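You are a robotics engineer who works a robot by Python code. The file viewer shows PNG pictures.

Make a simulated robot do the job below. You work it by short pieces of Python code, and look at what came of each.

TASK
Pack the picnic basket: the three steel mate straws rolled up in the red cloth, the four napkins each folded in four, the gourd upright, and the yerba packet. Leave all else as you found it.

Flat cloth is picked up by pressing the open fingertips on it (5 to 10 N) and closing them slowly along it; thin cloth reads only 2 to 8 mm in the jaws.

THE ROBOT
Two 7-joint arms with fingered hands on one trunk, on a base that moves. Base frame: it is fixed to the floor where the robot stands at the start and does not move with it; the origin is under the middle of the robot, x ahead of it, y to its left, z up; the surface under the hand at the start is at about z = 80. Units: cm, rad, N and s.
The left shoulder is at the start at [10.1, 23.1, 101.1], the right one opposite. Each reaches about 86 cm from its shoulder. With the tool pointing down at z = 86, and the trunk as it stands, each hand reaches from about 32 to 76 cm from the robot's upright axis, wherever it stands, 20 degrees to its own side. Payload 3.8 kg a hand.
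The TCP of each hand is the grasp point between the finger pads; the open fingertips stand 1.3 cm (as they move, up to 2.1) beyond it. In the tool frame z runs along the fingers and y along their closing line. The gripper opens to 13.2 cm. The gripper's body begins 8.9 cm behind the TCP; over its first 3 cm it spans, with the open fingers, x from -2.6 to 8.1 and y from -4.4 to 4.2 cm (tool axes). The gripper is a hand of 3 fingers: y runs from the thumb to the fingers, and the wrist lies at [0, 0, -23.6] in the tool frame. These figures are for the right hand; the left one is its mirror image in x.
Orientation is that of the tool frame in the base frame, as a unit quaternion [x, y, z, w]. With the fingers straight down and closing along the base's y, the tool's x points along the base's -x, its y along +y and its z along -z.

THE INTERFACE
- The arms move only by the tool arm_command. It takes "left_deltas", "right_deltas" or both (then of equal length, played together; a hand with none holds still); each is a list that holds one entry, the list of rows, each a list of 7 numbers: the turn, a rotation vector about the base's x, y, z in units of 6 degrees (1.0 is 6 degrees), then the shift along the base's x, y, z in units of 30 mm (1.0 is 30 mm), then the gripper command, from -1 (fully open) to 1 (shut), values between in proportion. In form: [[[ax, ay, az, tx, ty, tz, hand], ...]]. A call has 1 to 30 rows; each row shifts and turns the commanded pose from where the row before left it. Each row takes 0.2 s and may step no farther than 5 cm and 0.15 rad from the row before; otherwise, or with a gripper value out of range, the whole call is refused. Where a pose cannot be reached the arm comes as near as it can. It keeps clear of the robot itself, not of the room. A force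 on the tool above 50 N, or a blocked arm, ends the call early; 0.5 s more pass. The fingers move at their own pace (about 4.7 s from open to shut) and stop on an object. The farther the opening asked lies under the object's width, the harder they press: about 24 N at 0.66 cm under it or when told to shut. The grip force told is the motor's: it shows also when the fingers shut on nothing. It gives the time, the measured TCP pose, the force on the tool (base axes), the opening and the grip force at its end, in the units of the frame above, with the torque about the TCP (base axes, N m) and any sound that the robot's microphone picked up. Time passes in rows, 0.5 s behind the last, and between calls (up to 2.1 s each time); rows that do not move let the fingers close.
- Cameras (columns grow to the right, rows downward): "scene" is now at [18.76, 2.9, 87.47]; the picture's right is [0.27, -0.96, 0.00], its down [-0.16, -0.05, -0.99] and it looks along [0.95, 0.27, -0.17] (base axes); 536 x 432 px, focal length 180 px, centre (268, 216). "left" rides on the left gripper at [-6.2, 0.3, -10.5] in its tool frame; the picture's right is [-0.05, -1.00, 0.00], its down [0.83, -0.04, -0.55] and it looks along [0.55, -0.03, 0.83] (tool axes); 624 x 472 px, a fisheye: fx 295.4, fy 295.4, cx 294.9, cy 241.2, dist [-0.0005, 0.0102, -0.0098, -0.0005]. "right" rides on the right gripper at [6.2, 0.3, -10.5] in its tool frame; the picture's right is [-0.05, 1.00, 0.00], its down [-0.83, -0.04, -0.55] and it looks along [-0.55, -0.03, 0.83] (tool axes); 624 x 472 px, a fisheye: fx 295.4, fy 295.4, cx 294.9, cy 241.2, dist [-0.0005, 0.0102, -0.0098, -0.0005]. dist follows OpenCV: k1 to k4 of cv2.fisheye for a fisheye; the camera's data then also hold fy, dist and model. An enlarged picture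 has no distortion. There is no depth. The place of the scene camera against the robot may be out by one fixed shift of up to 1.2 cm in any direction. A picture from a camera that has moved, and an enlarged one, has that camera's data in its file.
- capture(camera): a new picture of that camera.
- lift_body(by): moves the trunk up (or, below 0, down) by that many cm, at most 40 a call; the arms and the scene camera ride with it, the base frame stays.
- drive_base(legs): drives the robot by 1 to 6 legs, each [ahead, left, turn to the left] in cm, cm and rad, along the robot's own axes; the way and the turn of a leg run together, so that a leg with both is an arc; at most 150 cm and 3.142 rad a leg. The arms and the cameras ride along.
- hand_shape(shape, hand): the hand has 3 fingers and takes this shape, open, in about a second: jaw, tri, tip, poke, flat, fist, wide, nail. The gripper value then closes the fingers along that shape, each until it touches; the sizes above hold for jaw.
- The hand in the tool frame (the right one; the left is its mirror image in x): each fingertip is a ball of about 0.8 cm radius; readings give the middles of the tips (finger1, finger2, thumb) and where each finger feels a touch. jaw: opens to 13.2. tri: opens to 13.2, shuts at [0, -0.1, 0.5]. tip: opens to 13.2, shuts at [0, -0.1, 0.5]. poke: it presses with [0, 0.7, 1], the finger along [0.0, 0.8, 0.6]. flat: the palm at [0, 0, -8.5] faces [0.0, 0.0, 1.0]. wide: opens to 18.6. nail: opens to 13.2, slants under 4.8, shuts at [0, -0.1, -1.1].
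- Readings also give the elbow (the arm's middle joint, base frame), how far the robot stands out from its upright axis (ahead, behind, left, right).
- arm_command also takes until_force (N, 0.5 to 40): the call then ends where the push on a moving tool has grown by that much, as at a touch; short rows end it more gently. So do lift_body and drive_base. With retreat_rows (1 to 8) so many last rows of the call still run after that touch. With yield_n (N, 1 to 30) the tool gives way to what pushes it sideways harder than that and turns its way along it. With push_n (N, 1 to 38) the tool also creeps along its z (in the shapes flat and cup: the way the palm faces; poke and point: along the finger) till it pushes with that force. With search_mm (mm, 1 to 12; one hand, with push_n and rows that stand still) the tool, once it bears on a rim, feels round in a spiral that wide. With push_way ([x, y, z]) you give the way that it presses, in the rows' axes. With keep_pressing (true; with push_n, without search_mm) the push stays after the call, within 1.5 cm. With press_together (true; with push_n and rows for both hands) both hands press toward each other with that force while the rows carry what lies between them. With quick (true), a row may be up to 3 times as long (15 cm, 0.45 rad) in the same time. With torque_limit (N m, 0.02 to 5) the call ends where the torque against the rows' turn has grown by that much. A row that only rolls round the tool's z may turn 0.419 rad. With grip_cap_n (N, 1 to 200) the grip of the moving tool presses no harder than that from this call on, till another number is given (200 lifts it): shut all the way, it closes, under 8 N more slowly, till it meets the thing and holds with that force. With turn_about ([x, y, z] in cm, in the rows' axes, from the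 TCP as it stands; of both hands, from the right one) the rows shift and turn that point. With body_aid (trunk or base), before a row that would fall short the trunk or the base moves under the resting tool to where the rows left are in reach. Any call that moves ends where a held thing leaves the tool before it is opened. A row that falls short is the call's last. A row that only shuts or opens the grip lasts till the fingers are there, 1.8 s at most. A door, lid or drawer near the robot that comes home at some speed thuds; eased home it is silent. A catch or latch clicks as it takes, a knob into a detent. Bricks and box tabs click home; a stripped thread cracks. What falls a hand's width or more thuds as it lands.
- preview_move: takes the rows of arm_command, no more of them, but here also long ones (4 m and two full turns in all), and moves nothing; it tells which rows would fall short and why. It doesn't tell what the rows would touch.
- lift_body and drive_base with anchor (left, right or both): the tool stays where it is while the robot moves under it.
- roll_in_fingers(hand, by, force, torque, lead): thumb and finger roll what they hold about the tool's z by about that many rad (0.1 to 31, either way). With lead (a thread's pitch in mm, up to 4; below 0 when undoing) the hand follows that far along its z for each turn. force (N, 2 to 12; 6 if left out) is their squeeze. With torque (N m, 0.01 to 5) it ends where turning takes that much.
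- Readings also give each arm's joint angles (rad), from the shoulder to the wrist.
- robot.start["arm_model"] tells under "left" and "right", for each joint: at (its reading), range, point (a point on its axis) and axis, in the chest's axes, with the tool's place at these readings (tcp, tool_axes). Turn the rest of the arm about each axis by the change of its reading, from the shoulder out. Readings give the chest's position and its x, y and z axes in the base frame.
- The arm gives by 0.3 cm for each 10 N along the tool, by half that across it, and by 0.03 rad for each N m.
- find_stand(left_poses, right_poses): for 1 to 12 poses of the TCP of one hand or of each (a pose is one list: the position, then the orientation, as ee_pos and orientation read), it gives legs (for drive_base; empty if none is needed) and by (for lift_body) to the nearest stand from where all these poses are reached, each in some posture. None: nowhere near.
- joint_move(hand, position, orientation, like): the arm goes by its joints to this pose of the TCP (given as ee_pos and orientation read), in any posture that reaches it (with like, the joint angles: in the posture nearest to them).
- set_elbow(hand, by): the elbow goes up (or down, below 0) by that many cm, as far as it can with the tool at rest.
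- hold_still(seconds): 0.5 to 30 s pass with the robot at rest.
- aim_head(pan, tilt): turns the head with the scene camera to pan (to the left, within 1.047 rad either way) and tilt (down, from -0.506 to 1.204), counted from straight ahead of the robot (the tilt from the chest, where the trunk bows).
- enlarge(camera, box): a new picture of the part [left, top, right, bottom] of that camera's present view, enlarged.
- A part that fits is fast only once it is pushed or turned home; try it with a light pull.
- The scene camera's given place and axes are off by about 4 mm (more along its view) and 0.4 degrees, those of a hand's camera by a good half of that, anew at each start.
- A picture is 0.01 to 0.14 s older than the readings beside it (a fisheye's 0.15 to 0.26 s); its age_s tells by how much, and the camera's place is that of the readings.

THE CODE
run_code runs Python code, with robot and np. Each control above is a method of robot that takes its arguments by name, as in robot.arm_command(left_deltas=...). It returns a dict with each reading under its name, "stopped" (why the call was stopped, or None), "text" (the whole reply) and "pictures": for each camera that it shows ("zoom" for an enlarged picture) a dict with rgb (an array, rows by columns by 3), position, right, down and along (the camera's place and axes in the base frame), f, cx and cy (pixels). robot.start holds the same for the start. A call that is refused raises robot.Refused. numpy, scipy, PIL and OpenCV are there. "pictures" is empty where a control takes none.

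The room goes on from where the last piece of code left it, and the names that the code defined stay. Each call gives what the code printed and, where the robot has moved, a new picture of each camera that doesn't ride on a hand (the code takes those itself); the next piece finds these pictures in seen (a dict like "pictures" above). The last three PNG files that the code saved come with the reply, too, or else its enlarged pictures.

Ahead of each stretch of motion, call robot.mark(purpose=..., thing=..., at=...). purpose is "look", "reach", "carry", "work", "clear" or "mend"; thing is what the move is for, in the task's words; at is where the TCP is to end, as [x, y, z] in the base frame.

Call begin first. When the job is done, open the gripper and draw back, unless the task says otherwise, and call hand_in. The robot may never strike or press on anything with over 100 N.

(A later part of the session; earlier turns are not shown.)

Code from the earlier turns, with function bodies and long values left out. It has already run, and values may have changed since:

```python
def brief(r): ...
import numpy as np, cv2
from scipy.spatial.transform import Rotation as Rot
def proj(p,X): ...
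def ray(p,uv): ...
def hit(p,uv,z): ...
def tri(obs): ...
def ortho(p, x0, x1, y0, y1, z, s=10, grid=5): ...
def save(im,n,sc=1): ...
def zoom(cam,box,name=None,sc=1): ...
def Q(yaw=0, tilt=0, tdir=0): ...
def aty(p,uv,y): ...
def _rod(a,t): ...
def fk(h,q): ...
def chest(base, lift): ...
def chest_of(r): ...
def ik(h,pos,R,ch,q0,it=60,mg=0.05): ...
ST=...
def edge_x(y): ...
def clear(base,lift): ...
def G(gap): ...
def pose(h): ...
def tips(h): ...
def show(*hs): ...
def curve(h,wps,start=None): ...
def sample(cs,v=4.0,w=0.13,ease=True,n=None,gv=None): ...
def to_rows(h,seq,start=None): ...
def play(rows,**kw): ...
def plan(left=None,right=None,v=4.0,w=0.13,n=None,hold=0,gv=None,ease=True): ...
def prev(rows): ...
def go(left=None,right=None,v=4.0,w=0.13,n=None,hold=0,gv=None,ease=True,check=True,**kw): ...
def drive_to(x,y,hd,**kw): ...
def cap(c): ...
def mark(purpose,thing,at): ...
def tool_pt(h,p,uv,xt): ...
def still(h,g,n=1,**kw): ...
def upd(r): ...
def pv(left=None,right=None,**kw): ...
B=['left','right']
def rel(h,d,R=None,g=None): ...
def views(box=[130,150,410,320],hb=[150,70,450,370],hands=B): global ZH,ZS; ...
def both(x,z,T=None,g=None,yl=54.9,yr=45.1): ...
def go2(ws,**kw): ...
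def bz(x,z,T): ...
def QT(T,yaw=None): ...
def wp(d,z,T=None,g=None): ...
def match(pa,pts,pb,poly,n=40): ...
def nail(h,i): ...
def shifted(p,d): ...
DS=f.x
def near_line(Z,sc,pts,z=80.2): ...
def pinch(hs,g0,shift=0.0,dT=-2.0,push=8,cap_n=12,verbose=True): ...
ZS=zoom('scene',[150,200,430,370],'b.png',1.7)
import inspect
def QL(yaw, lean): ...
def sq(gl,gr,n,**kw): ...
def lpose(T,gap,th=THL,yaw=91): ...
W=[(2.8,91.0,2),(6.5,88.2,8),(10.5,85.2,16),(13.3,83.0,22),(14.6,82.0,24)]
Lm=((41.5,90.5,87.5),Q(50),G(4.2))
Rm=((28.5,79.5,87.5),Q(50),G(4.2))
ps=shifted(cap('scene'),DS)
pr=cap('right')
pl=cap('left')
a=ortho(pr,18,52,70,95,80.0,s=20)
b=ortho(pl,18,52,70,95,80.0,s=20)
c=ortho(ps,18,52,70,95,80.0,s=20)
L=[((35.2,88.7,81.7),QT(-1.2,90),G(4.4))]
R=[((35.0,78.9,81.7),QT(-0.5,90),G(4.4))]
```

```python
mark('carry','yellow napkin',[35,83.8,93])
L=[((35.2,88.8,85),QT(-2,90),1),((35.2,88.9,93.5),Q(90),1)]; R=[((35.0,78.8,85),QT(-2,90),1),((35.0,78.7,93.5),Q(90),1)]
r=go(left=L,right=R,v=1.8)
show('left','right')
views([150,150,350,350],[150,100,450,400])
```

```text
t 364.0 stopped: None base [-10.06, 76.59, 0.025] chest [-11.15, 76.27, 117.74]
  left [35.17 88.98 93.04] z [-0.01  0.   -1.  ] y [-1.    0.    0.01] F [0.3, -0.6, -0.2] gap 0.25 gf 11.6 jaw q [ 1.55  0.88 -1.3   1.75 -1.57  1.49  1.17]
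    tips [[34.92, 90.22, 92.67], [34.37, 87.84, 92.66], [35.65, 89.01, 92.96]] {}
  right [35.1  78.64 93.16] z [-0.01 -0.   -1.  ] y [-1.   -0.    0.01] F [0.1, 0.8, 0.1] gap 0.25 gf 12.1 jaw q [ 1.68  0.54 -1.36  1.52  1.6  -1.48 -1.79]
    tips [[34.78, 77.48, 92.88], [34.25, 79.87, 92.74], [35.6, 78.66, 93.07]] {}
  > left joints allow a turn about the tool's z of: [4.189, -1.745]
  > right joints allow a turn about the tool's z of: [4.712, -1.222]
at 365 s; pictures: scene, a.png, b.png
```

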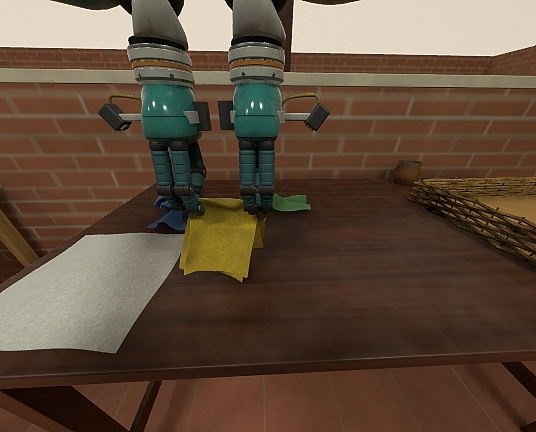

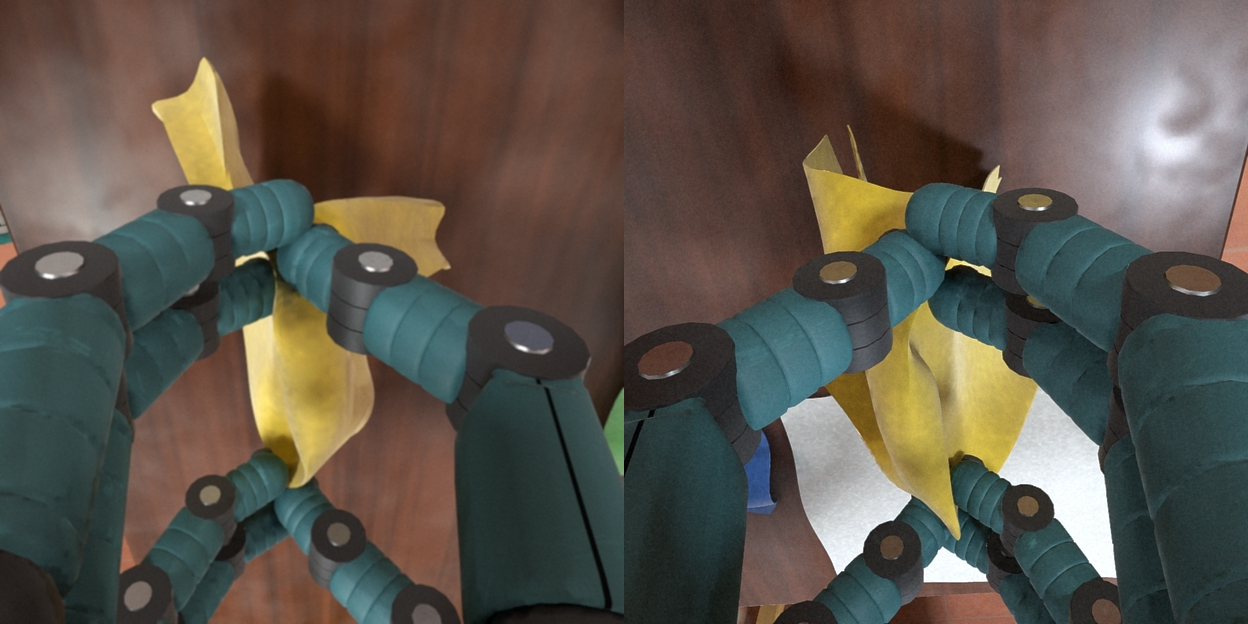

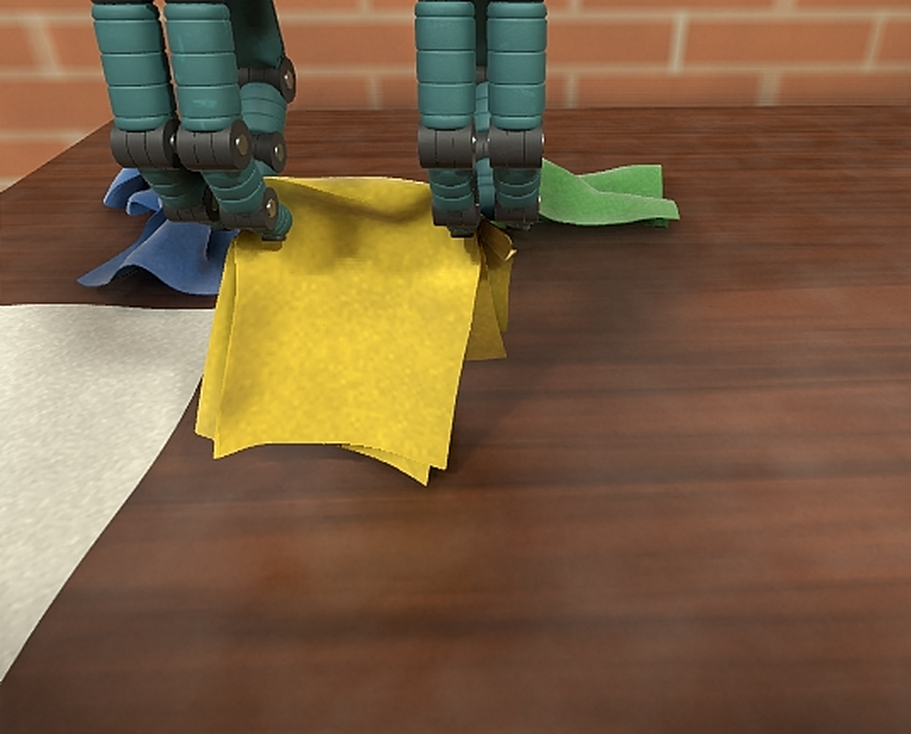

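```python
zs=shifted(ZS,DS)
S=lambda u,v:(zs,(u/1.7,v/1.7))
print('near-right',tri([S(428,485),(ZH['right'],(375,166))]))
print('far-right a',tri([S(505,358),(ZH['right'],(225,125))]), tri([S(505,358),(ZH['right'],(203,135))]))
print('far-right b',tri([S(507,332),(ZH['right'],(203,135))]),tri([S(512,255),(ZH['right'],(180,163))]))
print('near-left',tri([S(214,457),(ZH['left'],(152,104))]),tri([S(196,432),(ZH['left'],(205,58))]))
za=zoom('right',[190,130,400,330]); zb=zoom('left',[200,90,420,310])
save(np.hstack([zb['rgb'],za['rgb']]),'a.png'); z=zoom('scene',[170,185,280,290],'b.png',1.5)
```

```text
near-right (array([31.42, 81.42, 79.98]), array([0.28, 0.28]))
far-right a (array([38.11, 78.24, 82.34]), array([0.1, 0.1])) (array([39.19, 78.55, 81.6 ]), array([0.17, 0.17]))
far-right b (array([38.84, 78.2 , 83.56]), array([0.04, 0.04])) (array([38.77, 77.79, 88.37]), array([0.16, 0.16]))
near-left (array([29.46, 90.21, 83.77]), array([0.05, 0.05])) (array([31.44, 91.92, 83.25]), array([0.04, 0.04]))
at 365 s; pictures: a.png, b.png
```

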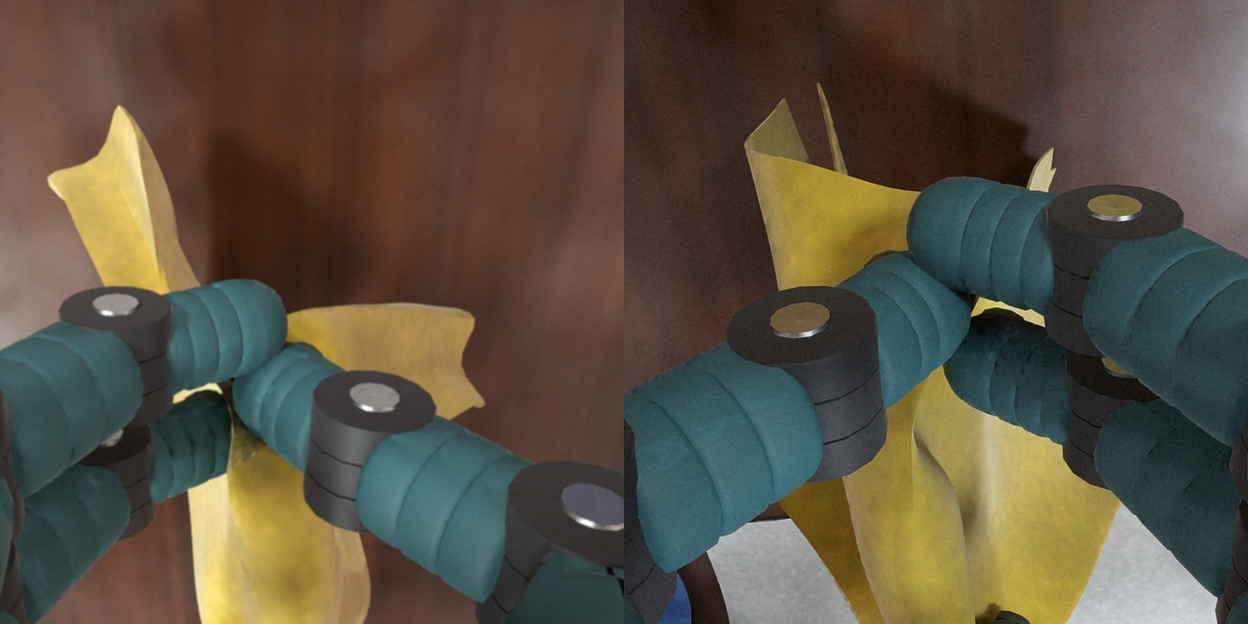

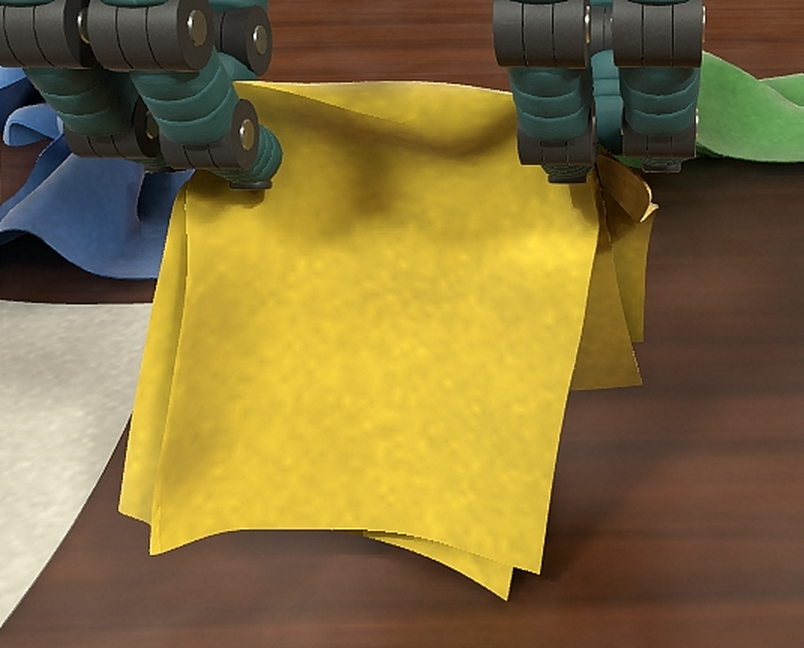

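```python
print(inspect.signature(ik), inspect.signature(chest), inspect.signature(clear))
def P7(p,R): return list(map(float,p))+list(map(float,R.as_quat()))
yc=17.3
for T in (5,15,22):
    Ls=[P7((66,yc+5.1,93.3),QT(T,93)),P7((54,yc+4.4,82.3),QT(15,93))]; Rs=[P7((66.5,yc-5.1,93.3),QT(T,93)),P7((54.5,yc-5.8,82.3),QT(15,93))]
    r=robot.find_stand(left_poses=Ls,right_poses=Rs); print(T,r['text'][:300])
print({k:v for k,v in ST.items() if 'stand' in k or 'out' in k})
```

```text
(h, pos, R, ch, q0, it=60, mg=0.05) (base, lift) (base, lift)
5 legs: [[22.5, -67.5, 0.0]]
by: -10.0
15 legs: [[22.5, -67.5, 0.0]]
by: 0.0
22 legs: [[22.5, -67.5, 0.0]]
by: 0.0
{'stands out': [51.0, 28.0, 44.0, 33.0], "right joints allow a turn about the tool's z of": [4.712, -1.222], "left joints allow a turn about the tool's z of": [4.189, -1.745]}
at 365 s; pictures: scene
```

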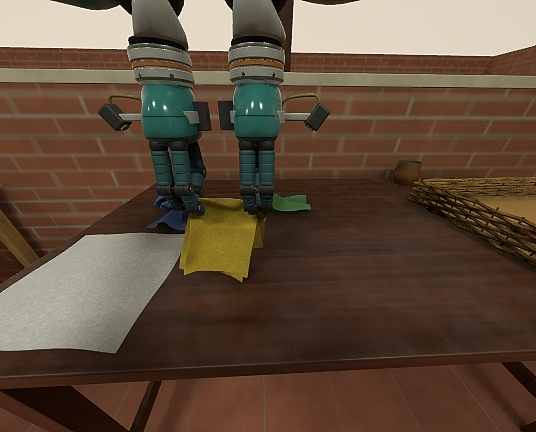

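```python
ch=chest((-10.06,76.59,0.025),18); print(ch if not hasattr(ch,'shape') else ch)
print(ST['chest'] if 'chest' in ST else [k for k in ST])
qL=np.array(ST['left_joints']) if 'left_joints' in ST else None
print([k for k in ST])
```

```text
(array([-10.89,  76.87, 117.59]), array([[ 0.99, -0.02,  0.17],
       [ 0.02,  1.  ,  0.  ],
       [-0.17,  0.  ,  0.99]]))
['left_ee_pos', 'left_orientation', 'right_ee_pos', 'right_orientation', 'left_joint angles', 'right_joint angles', 'chest position', 'chest axes', 'robot x, y, heading', 'left_finger_gap', 'right_finger_gap', 'stopped', 'clock', 'left_wrist_force', 'left_wrist_torque', 'left_grip_force', 'left_shape', 'left_fingertips', 'left_elbow', 'right_wrist_force', 'right_wrist_torque', 'right_grip_force', 'right_shape', 'right_fingertips', 'right_elbow', 'trunk travel left (down, up)', 'stands out', 'head pan, tilt', 'text', "right joints allow a turn about the tool's z of", 'stopped in row 8 (right hand)', 'stopped in row 9 (right hand)', 'stopped in row 6 (right hand)', 'stopped in row 5 (right hand)', "left joints allow a turn about the tool's z of", 'stopped in row 4 (left hand)']
['left_ee_pos', 'left_orientation', 'right_ee_pos', 'right_orientation', 'left_joint angles', 'right_joint angles', 'chest position', 'chest axes', 'robot x, y, heading', 'left_finger_gap', 'right_finger_gap', 'stopped', 'clock', 'left_wrist_force', 'left_wrist_torque', 'left_grip_force', 'left_shape', 'left_fingertips', 'left_elbow', 'right_wrist_force', 'right_wrist_torque', 'right_grip_force', 'right_shape', 'right_fingertips', 'right_elbow', 'trunk travel left (down, up)', 'stands out', 'head pan, tilt', 'text', "right joints allow a turn about the tool's z of", 'stopped in row 8 (right hand)', 'stopped in row 9 (right hand)', 'stopped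 in row 6 (right hand)', 'stopped in row 5 (right hand)', "left joints allow a turn about the tool's z of", 'stopped in row 4 (left hand)']
at 365 s; pictures: none, as the robot has not moved
```

```python
def xf(W,base):
    b0=np.array(ST['robot x, y, heading']); dR=Rot.from_euler('z',b0[2]-base[2])
    out=[]
    for p,R_,g in W:
        q=dR.apply(np.array(p,float)-[base[0],base[1],0])+[b0[0],b0[1],0]
        out.append((q,dR*R_,g))
    return out
def pvat(base,L=None,R=None,**kw):
    return pv(xf(L,base) if L else None, xf(R,base) if R else None,**kw)
def laypath(yc,x0=66.0,yaw=93.5,half=5.1,zf=80.4,W=None):
    if W is None: W=[(-6,22,0),(-1.5,16.5,5),(0,13.0,12),(-2.5,12.2,18),(-6.5,9.6,20),(-10,5.8,20),(-12.3,2.2,18)]
    a=np.radians(yaw-90); u=np.array([np.cos(a),np.sin(a),0]); w=np.array([-np.sin(a),np.cos(a),0])
    c=np.array([x0,yc,zf])
    L=[(c+u*d+w*half+[0,0,h],QT(T,yaw),1) for d,h,T in W]; R=[(c+u*d-w*half+[0,0,h],QT(T,yaw),1) for d,h,T in W]
    return L,R
L,R=laypath(17.8)
for bx in (3,5,7):
    N,t=pvat((bx,14.5,0.05),L,R,v=4); print(bx,N,[s[:260] for s in t])
```

```text
3 13 ['every row is in reach']
5 13 ['every row is in reach']
7 12 ['every row is in reach']
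at 365 s; pictures: scene
```

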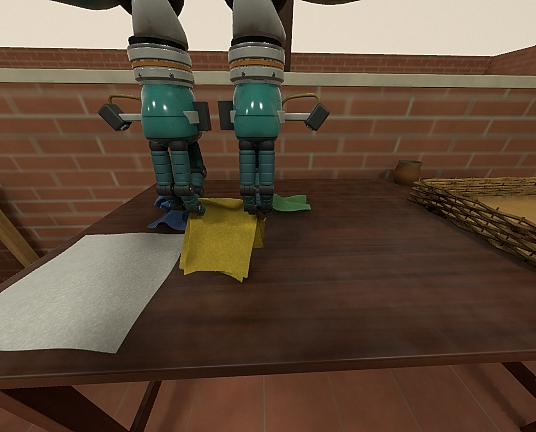

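```python
mark('carry','yellow napkin',[60,17.5,102.4])
BB=(4,15,0.05)
r=go(left=xf(L[:1],BB),right=xf(R[:1],BB),v=2.5)
r=drive_to(*BB)
show('left','right')
views([150,120,400,330],[110,40,490,420])
```

```text
t 372.5 stopped: None base [4.08, 14.58, 0.052] chest [3.02, 14.14, 117.74]
  left [ 59.85  22.04 102.42] z [ 0.01  0.   -1.  ] y [-1.   -0.06 -0.01] F [0.4, -0.4, -0.2] gap 0.19 gf 11.6 jaw q [ 1.79  0.56 -1.26  1.08 -1.49  1.65  0.91]
    tips [[59.53, 23.26, 102.05], [59.09, 20.83, 101.94], [60.33, 22.1, 102.34]] {}
  right [ 60.35  11.78 102.37] z [ 0.01 -0.   -1.  ] y [-1.   -0.05 -0.01] F [0.4, 0.1, 0.3] gap 0.25 gf 11.9 jaw q [ 1.79  0.56 -1.28  1.08  1.67 -1.64 -2.25]
    tips [[60.09, 10.6, 102.09], [59.57, 12.94, 101.98], [60.85, 11.83, 102.28]] {}
at 373 s; pictures: scene, a.png, b.png
```

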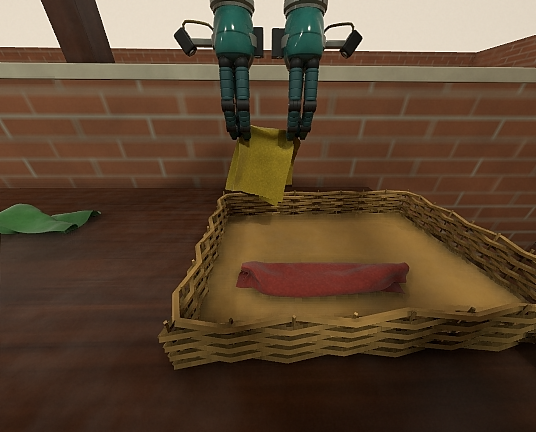

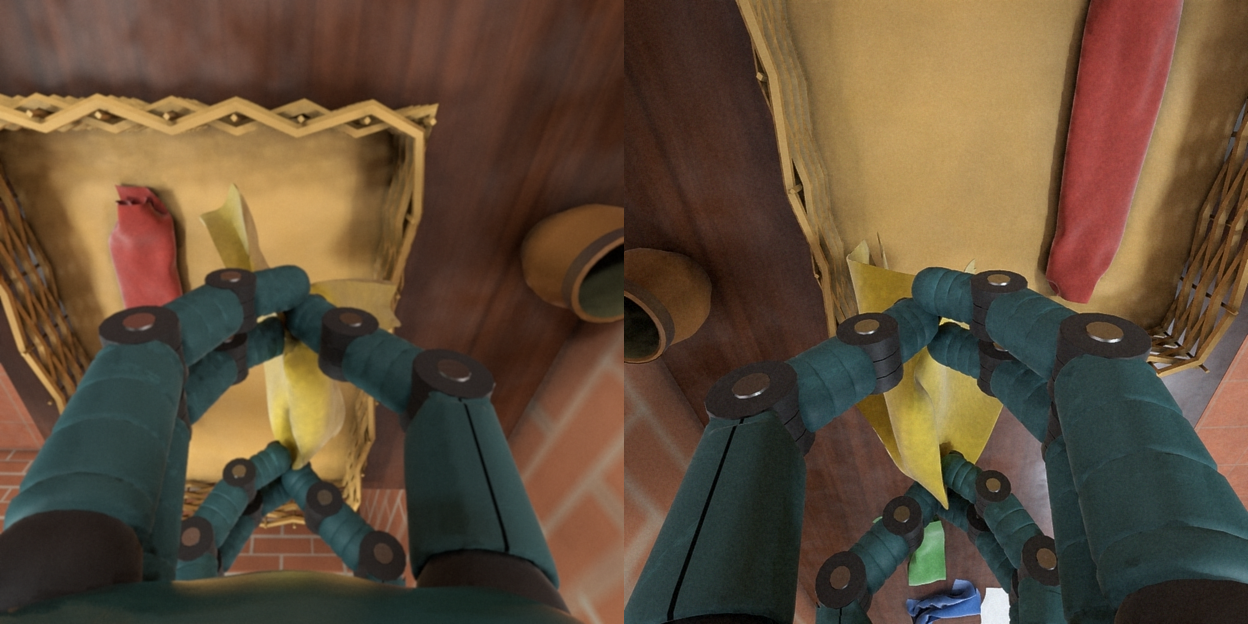

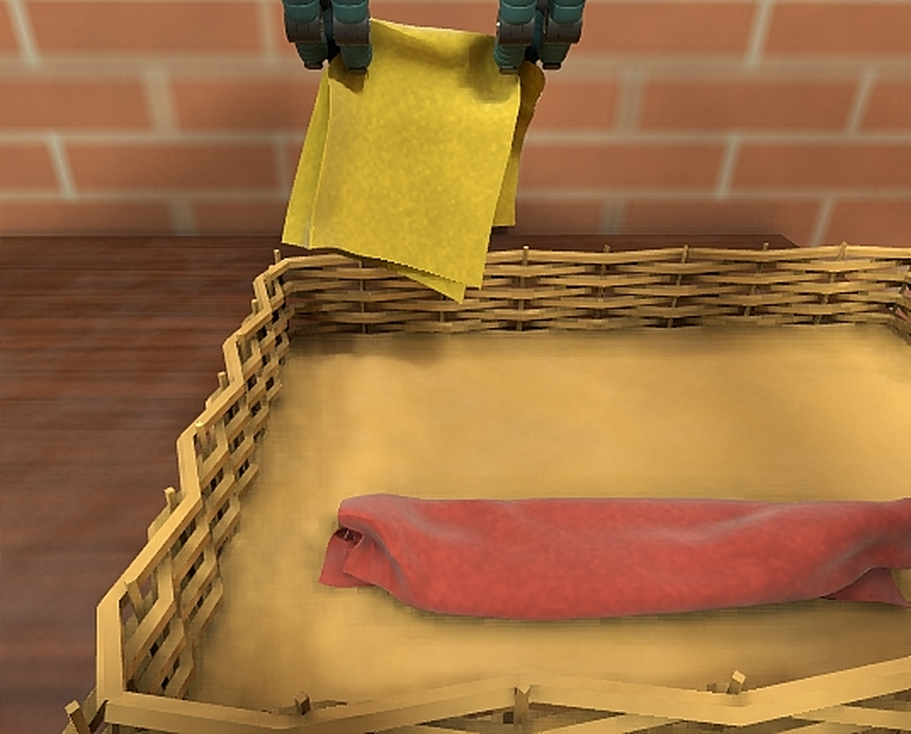

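```python
mark('carry','yellow napkin',[54,16,82.6])
W=[(-5.3,17.0,0),(-3.5,14.5,6),(-0.5,13.5,15)]
L,R=laypath(16.8,W=W)
r=go(left=L,right=R,v=1.8)
show('left','right')
views([170,150,370,310],[110,40,490,420])
```

```text
t 375.5 stopped: None base [4.07, 14.61, 0.052] chest [2.94, 14.22, 117.79]
  left [65.17 21.92 93.86] z [ 0.26  0.01 -0.97] y [-0.96 -0.06 -0.26] F [-0.3, -0.8, 0.4] gap 0.19 gf 11.9 jaw q [ 1.67  0.53 -1.36  1.13 -1.74  1.34  0.98]
    tips [[64.95, 23.15, 93.44], [64.56, 20.72, 93.19], [65.7, 21.9, 93.87]] {}
  right [65.82 11.74 93.82] z [ 0.26  0.01 -0.97] y [-0.96 -0.06 -0.26] F [1.0, 0.3, 0.5] gap 0.25 gf 11.8 jaw q [ 1.67  0.55 -1.37  1.15  1.41 -1.32 -2.19]
    tips [[65.66, 10.57, 93.47], [65.15, 12.9, 93.26], [66.32, 11.79, 93.86]] {}
  > left joints allow a turn about the tool's z of: [4.014, -2.094]
  > right joints allow a turn about the tool's z of: [5.236, -0.698]
at 376 s; pictures: scene, a.png, b.png
```

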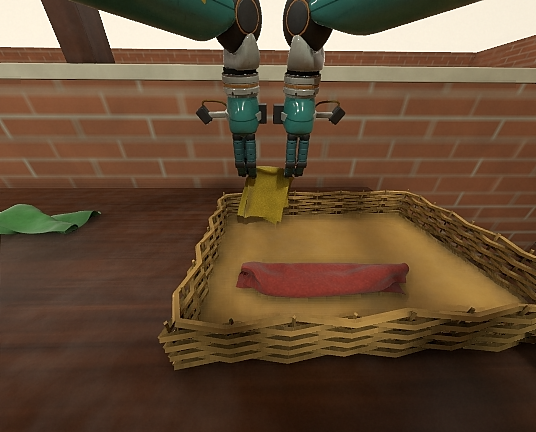

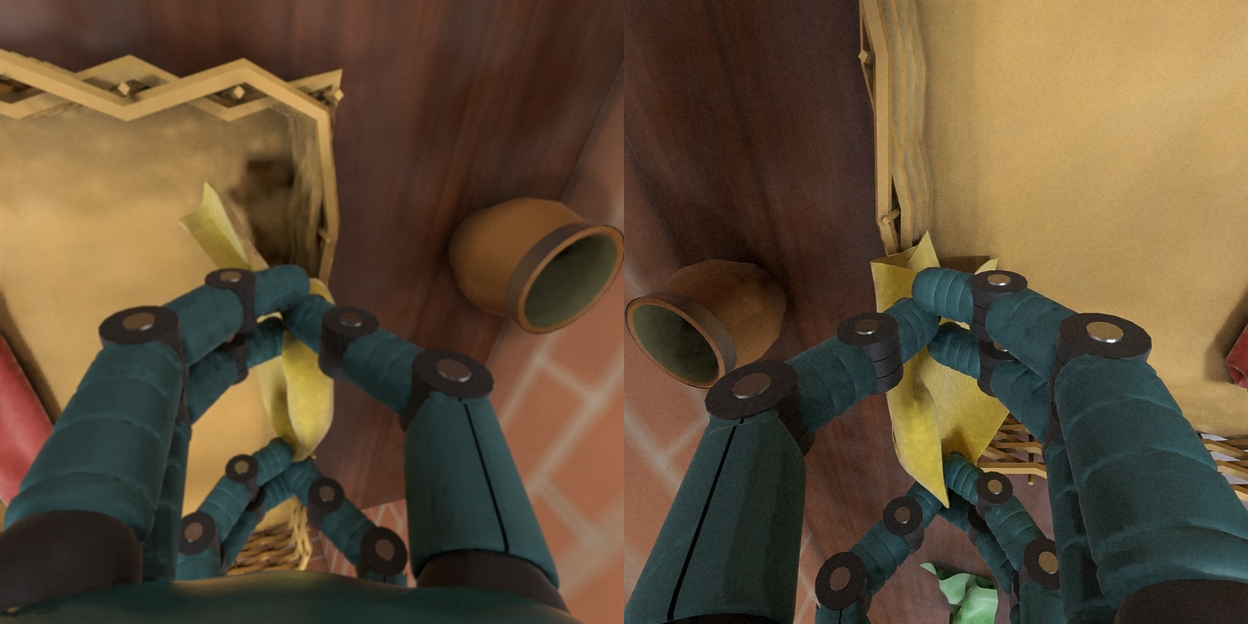

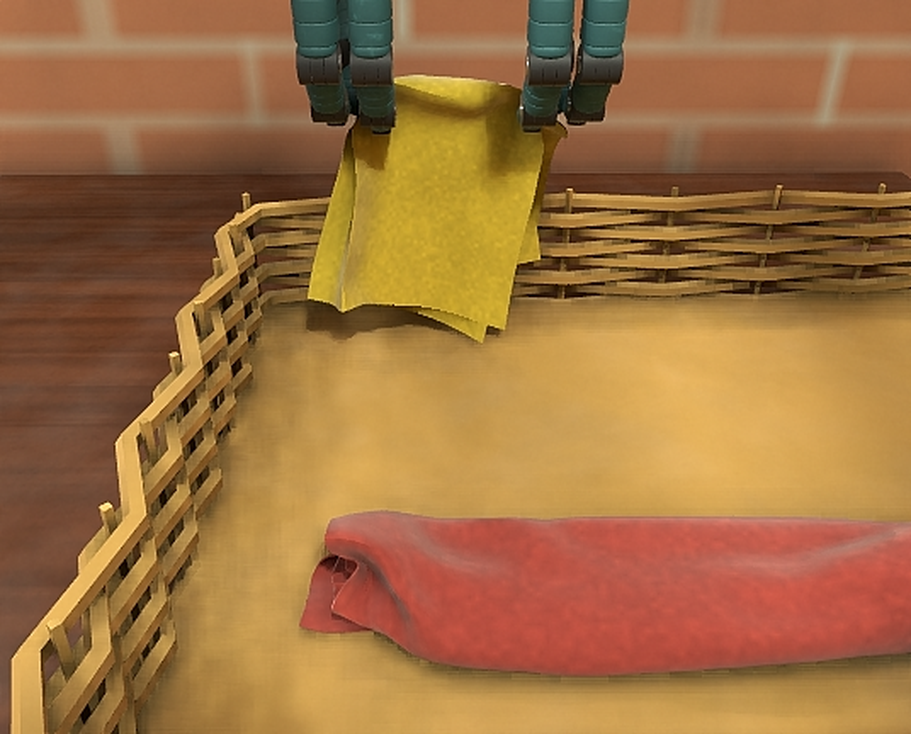

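```python
W=[(0.6,13.0,23),(-2.0,12.0,24),(-5.8,9.7,22),(-9.3,6.2,17),(-11.6,3.0,10)]
L,R=laypath(16.8,W=W)
print(pv(L,R,v=1.4))
r=go(left=L,right=R,v=1.4)
show('left','right')
views([170,170,370,320],[110,40,490,420])
```

```text
(14, ['every row is in reach'])
t 379.5 stopped: None base [4.07, 14.61, 0.052] chest [3.01, 14.25, 117.73]
  left [54.14 21.16 83.49] z [ 0.18  0.01 -0.98] y [-0.98 -0.06 -0.18] F [-0.5, -0.8, 1.3] gap 0.19 gf 12.1 jaw q [ 1.5   0.61 -1.45  1.54 -1.87  1.29  1.31]
    tips [[53.88, 22.38, 83.08], [53.48, 19.95, 82.88], [54.67, 21.14, 83.45]] {}
  right [54.75 11.03 83.51] z [ 0.17  0.01 -0.99] y [-0.98 -0.06 -0.17] F [0.1, 0.2, 0.4] gap 0.25 gf 11.6 jaw q [ 1.51  0.64 -1.46  1.56  1.29 -1.26 -1.86]
    tips [[54.55, 9.86, 83.17], [54.04, 12.19, 83.02], [55.26, 11.08, 83.51]] {}
  > left joints allow a turn about the tool's z of: [4.363, -1.745]
  > right joints allow a turn about the tool's z of: [5.934, -1.047]
at 380 s; pictures: scene, a.png, b.png
```

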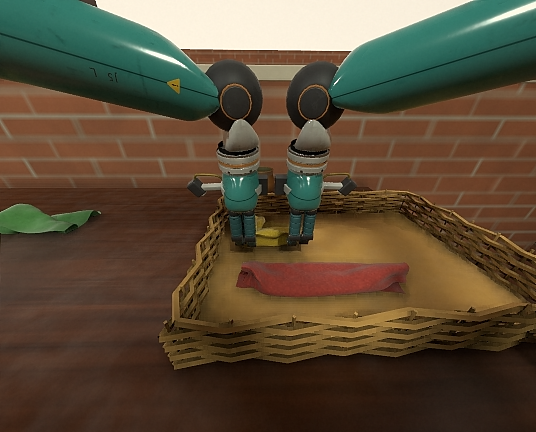

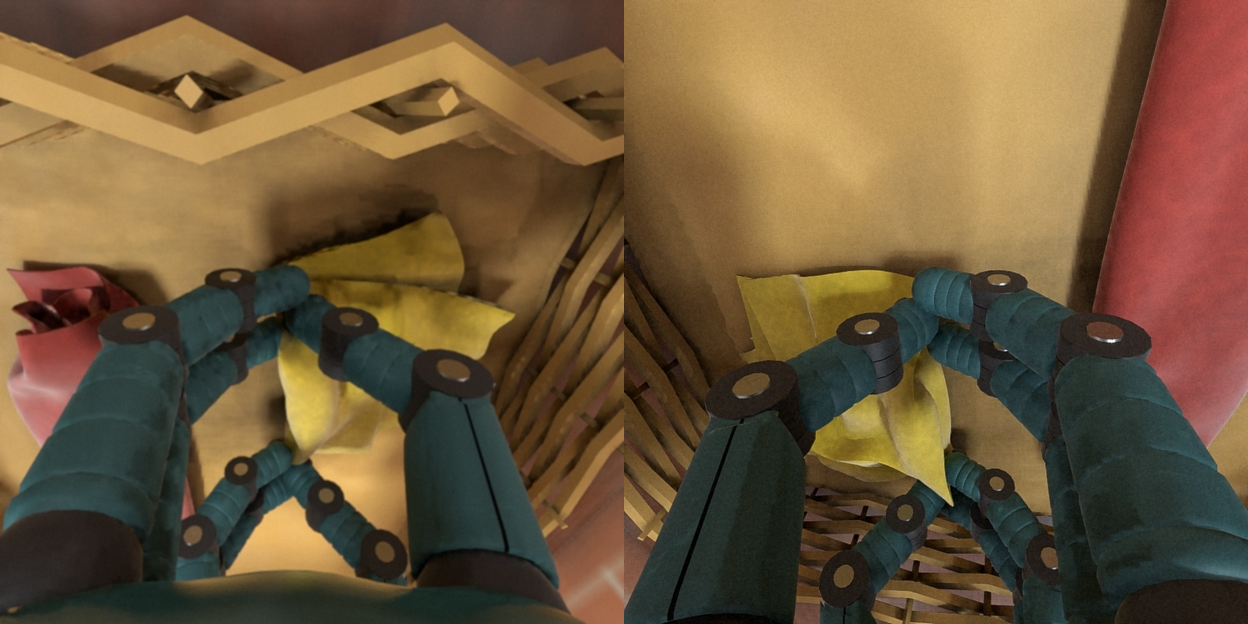

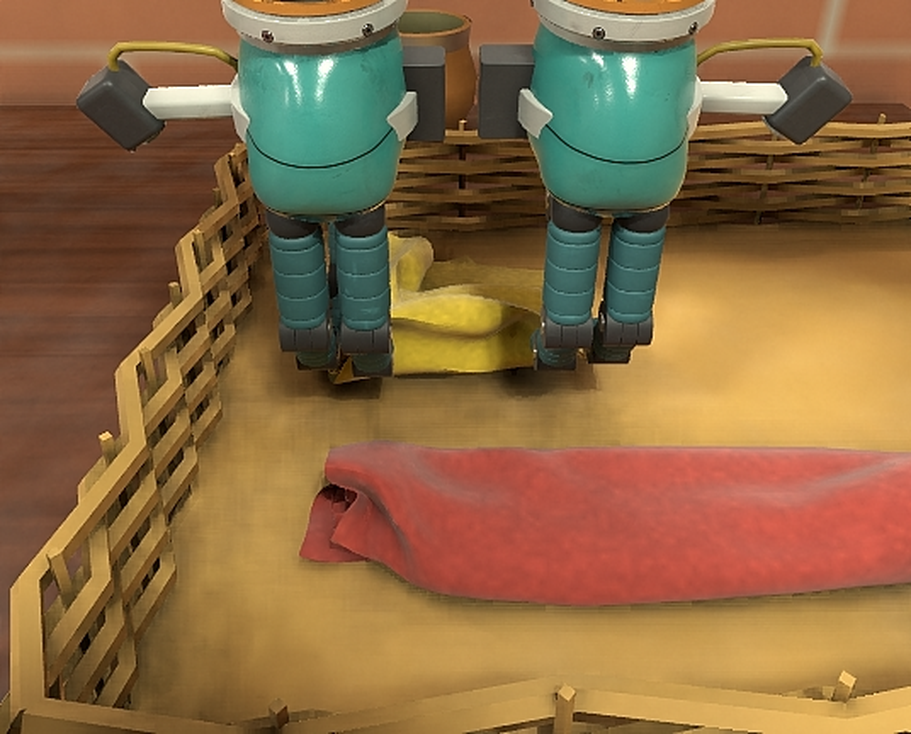

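```python
mark('clear','yellow napkin',[54,16,96])
def relpath(d,T,g):
    return [(pose(h)[0]+np.array(d,float),QT(T,93.5),g) for h in B]
ws=[relpath((-0.6,0,-0.7),10,1),relpath((-0.6,0,-0.4),6,G(2.4)),relpath((-1.3,0,1.5),3,G(3.2)),relpath((-1.3,0,5),0,G(3.5)),relpath((0,0,12),0,G(4.2))]
r=go2(ws[:3],n=7); r=go2(ws[3:],v=3)
show('left','right')
pr=cap('right'); pl=cap('left')
a=ortho(pr,42,72,2,30,81.0,s=22); b=ortho(pl,42,72,2,30,81.0,s=22)
save(np.hstack([np.array(b),np.array(a)]),'c.png')
views([190,190,330,300],[170,90,430,340])
```

```text
t 383.0 stopped: None base [4.07, 14.61, 0.052] chest [3.04, 14.26, 117.71]
  left [54.17 21.22 95.48] z [-0. -0. -1.] y [-1.   -0.06  0.  ] F [0.1, 0.2, 0.4] gap 4.19 gf 0.1 jaw q [ 1.66  0.64 -1.3   1.42 -1.54  1.54  1.14]
    tips [[51.17, 22.21, 94.99], [51.37, 19.86, 94.99], [57.08, 21.34, 95.07]] {}
  right [54.77 11.08 95.55] z [-0. -0. -1.] y [-1.   -0.06  0.  ] F [0.4, 0.3, 0.3] gap 4.0 gf 0.2 jaw q [ 1.68  0.67 -1.33  1.44  1.63 -1.52 -2.04]
    tips [[52.01, 9.67, 94.96], [51.94, 12.09, 95.01], [57.82, 11.29, 95.11]] {}
  > left joints allow a turn about the tool's z of: [4.014, -1.92]
  > right joints allow a turn about the tool's z of: [5.061, -0.873]
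at 383 s; pictures: scene, c.png, a.png, b.png
```

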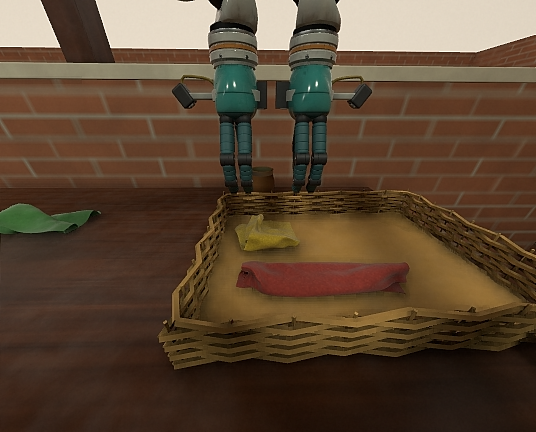

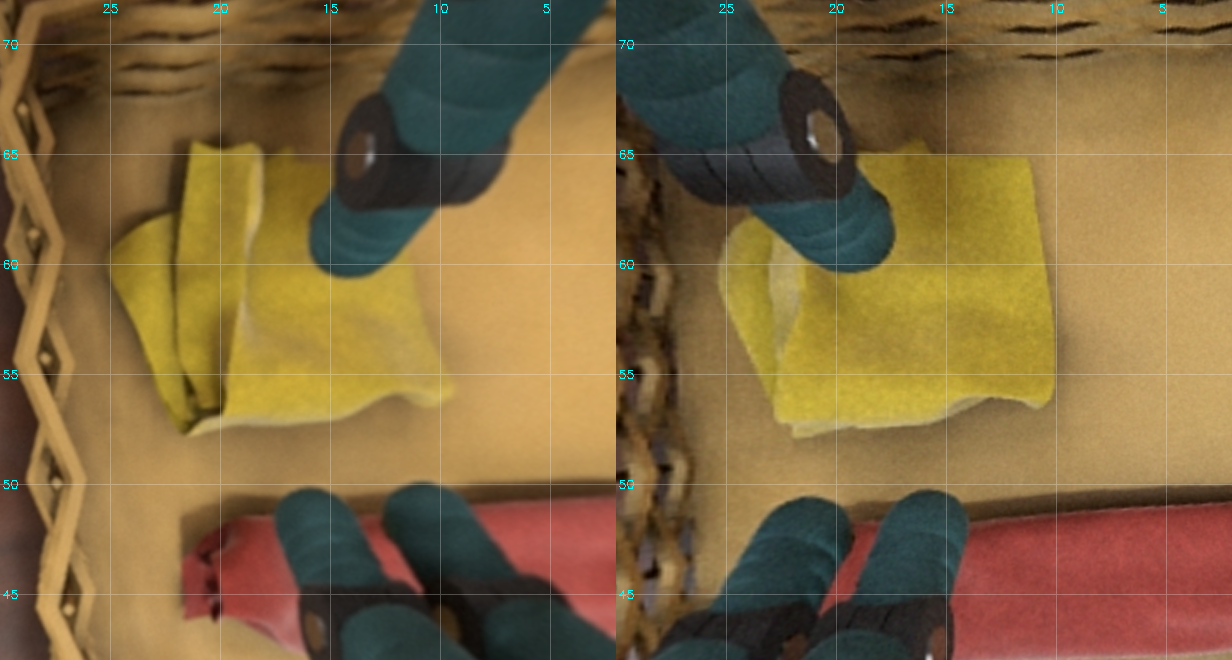

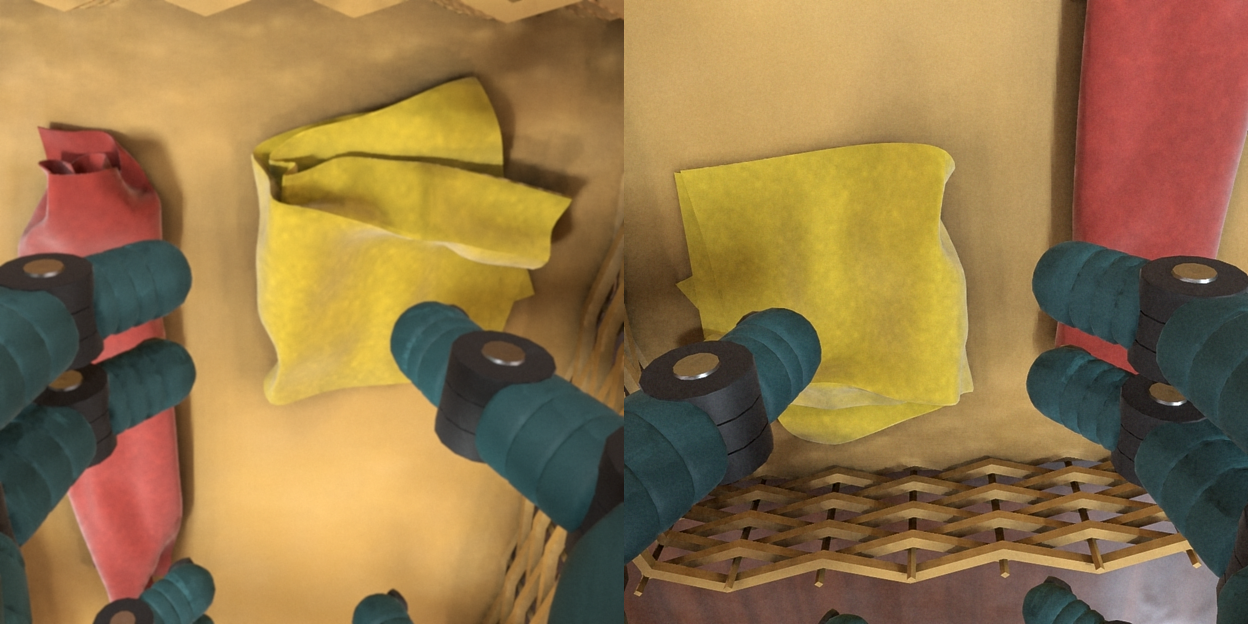

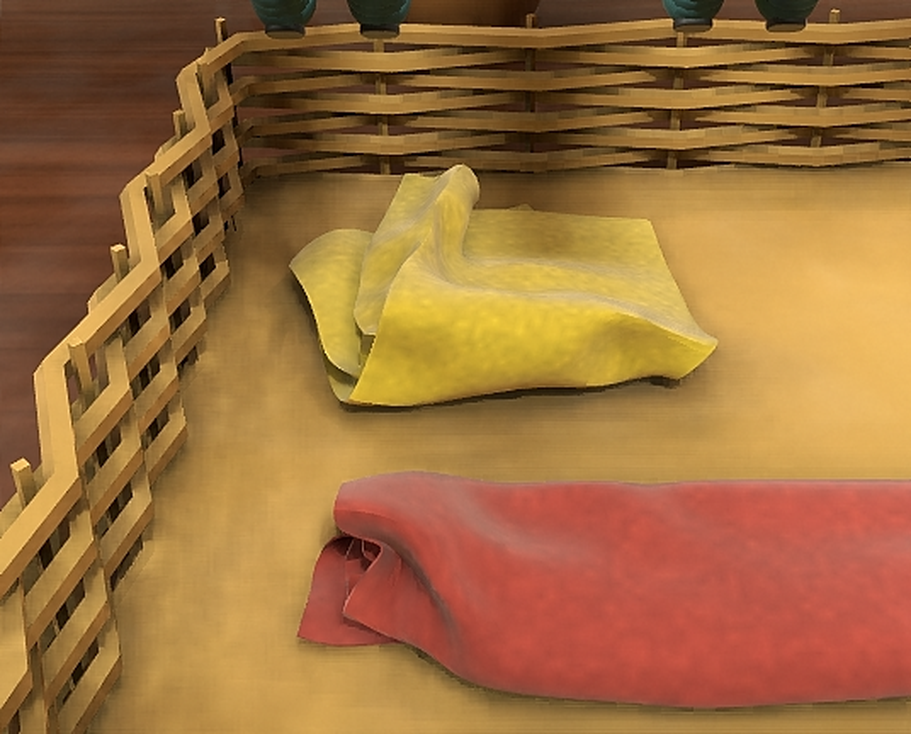

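```python
mark('look','white napkin',list(pose('left')[0]))
upd(robot.aim_head(pan=1.04,tilt=0.4))
PV=cap('scene'); z=zoom('scene',[60,110,330,330],'a.png',1.8)
print(PV['position'],PV['along'])
```

```text
[ 20.94  23.34 106.33] [ 0.54  0.75 -0.39]
at 385 s; pictures: scene, a.png
```

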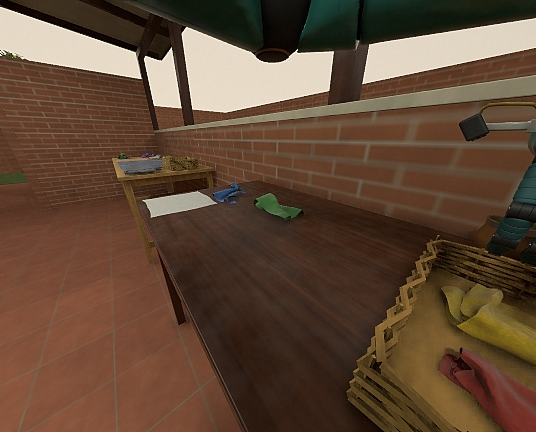

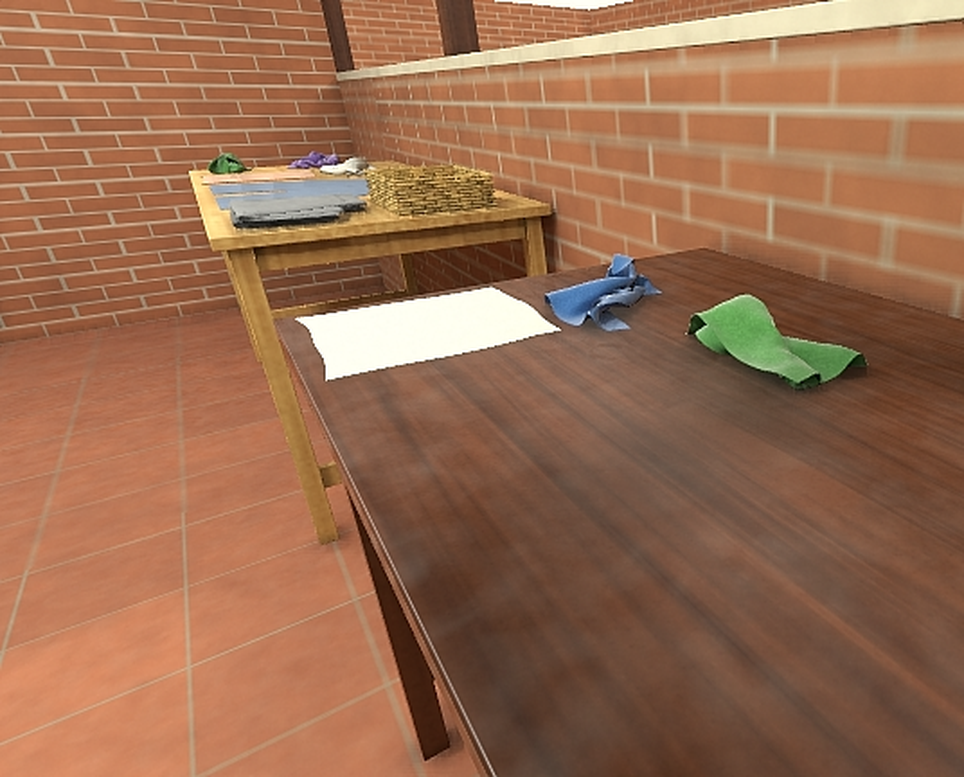

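```python
mark('reach','white napkin',[38,108,95])
upd(robot.aim_head(pan=0,tilt=0.5))
r=drive_to(-11.3,103.5,0.04)
show('left','right')
ps=shifted(cap('scene'),DS); pr=cap('right'); pl=cap('left')
a=ortho(pr,16,54,90,128,79.8,s=15); b=ortho(pl,16,54,90,128,79.8,s=15); c=ortho(ps,16,54,90,128,79.8,s=15)
save(np.hstack([np.array(b),np.array(a),np.array(c)]),'b.png')
z=zoom('scene',[200,170,330,245],'c.png',1.7)
```

```text
t 394.2 stopped: None base [-11.23, 102.59, 0.037] chest [-12.28, 102.6, 117.69]
  left [ 38.92 108.95  95.45] z [-0. -0. -1.] y [-1.   -0.05  0.  ] F [0.1, 0.4, 0.0] gap 4.19 gf 0.0 jaw q [ 1.66  0.64 -1.3   1.42 -1.54  1.54  1.14]
    tips [[35.93, 109.97, 94.96], [36.1, 107.61, 94.96], [41.83, 109.04, 95.04]] {}
  right [39.4  98.76 95.58] z [ 0.   -0.01 -1.  ] y [-1.   -0.05  0.  ] F [0.3, 0.0, 0.1] gap 4.0 gf 0.1 jaw q [ 1.68  0.67 -1.33  1.44  1.63 -1.52 -2.04]
    tips [[36.63, 97.38, 94.99], [36.58, 99.8, 95.03], [42.45, 98.94, 95.14]] {}
at 394 s; pictures: scene, b.png, c.png
```

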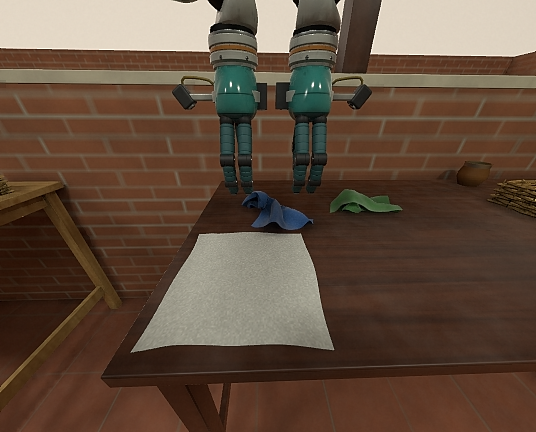

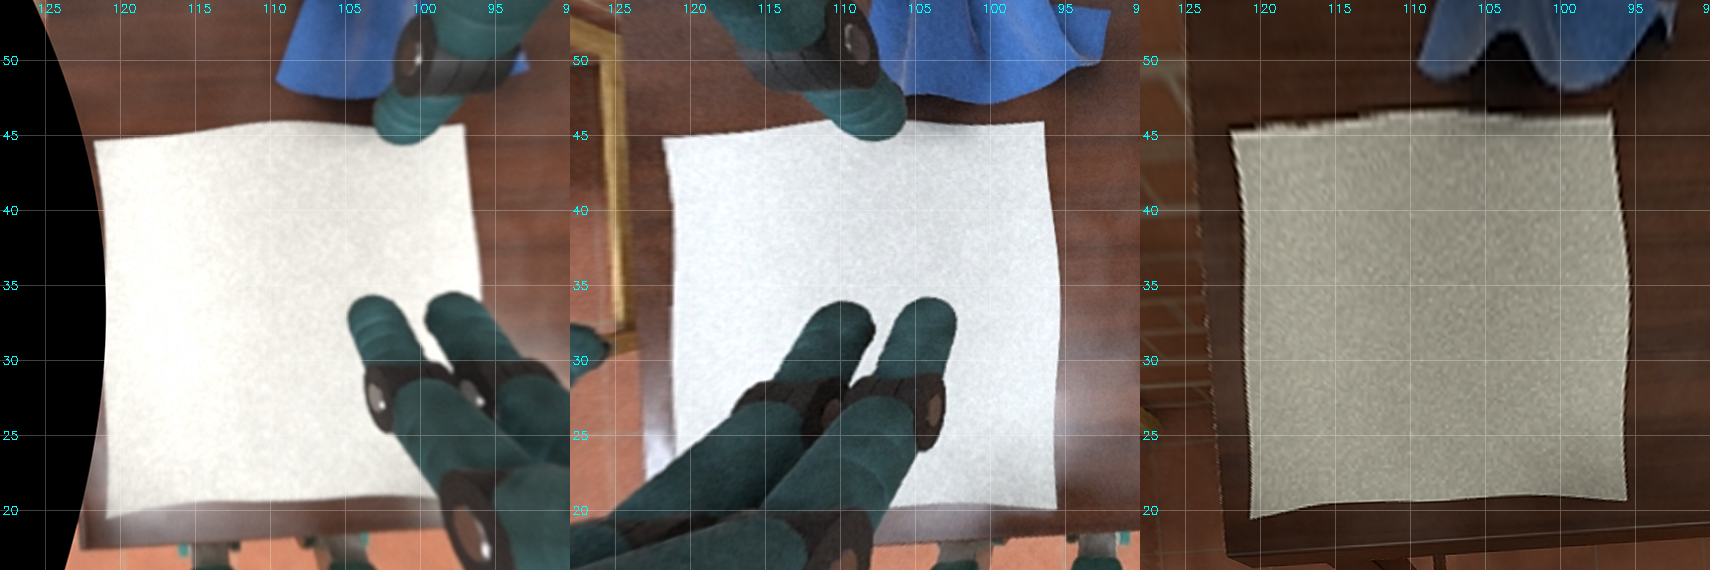

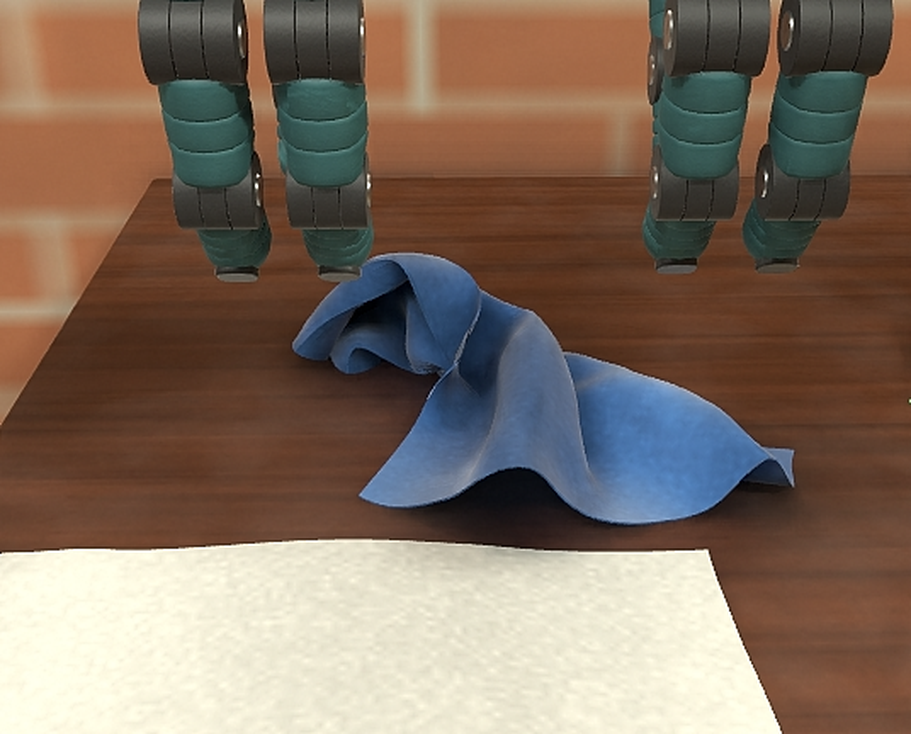

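```python
pF=np.array([43.8,109.15]); pN=np.array([22.8,108.35]); yw=2; g0=3.7
L=[((43,112,89),Q(45),G(g0)),((*pF,84),QT(-1.2,yw),G(g0)),((*pF,81.6),QT(-1.2,yw),G(g0))]
R=[((28,102,89),Q(45),G(g0)),((*pN,84),QT(-0.2,yw),G(g0)),((*pN,81.6),QT(-0.2,yw),G(g0))]
print(pv(L,R,v=3.5))
r=go(left=L,right=R,v=3.5)
mark('work','white napkin',[33,108.7,81])
r=pinch(B,g0,shift=0,dT=-3.0,push=9)
show('left','right')
views([100,180,400,380],[150,100,450,400])
```

```text
(14, ['every row is in reach'])
press {'left': (13.3, 0.12, 3.78), 'right': (11.0, -0.21, 3.66)}
t 401.0 stopped: None base [-11.23, 102.56, 0.037] chest [-12.31, 102.44, 117.72]
  left [ 43.87 109.01  80.93] z [ 0.    0.07 -1.  ] y [-0.03  1.    0.07] F [0.1, 0.4, 8.2] gap 0.84 gf 12.3 jaw q [ 1.52  0.37 -1.44  0.95 -1.68  1.36 -0.67]
    tips [[45.07, 109.89, 80.56], [42.6, 109.73, 80.68], [43.86, 108.23, 80.75]] {'left_touch': [None, None, [0.52, -0.83, 1.2]]}
  right [ 22.81 108.28  81.03] z [ 0.    0.06 -1.  ] y [-0.04  1.    0.06] F [0.6, -0.3, 8.2] gap 0.96 gf 12.2 jaw q [ 1.45  0.43 -1.47  1.8   1.27 -1.34  0.12]
    tips [[21.59, 109.08, 80.81], [24.0, 109.25, 80.76], [22.87, 107.62, 80.94]] {}
  > left joints allow a turn about the tool's z of: [2.269, -3.665]
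  > right joints allow a turn about the tool's z of: [3.316, -3.142]
at 401 s; pictures: scene, a.png, b.png
```

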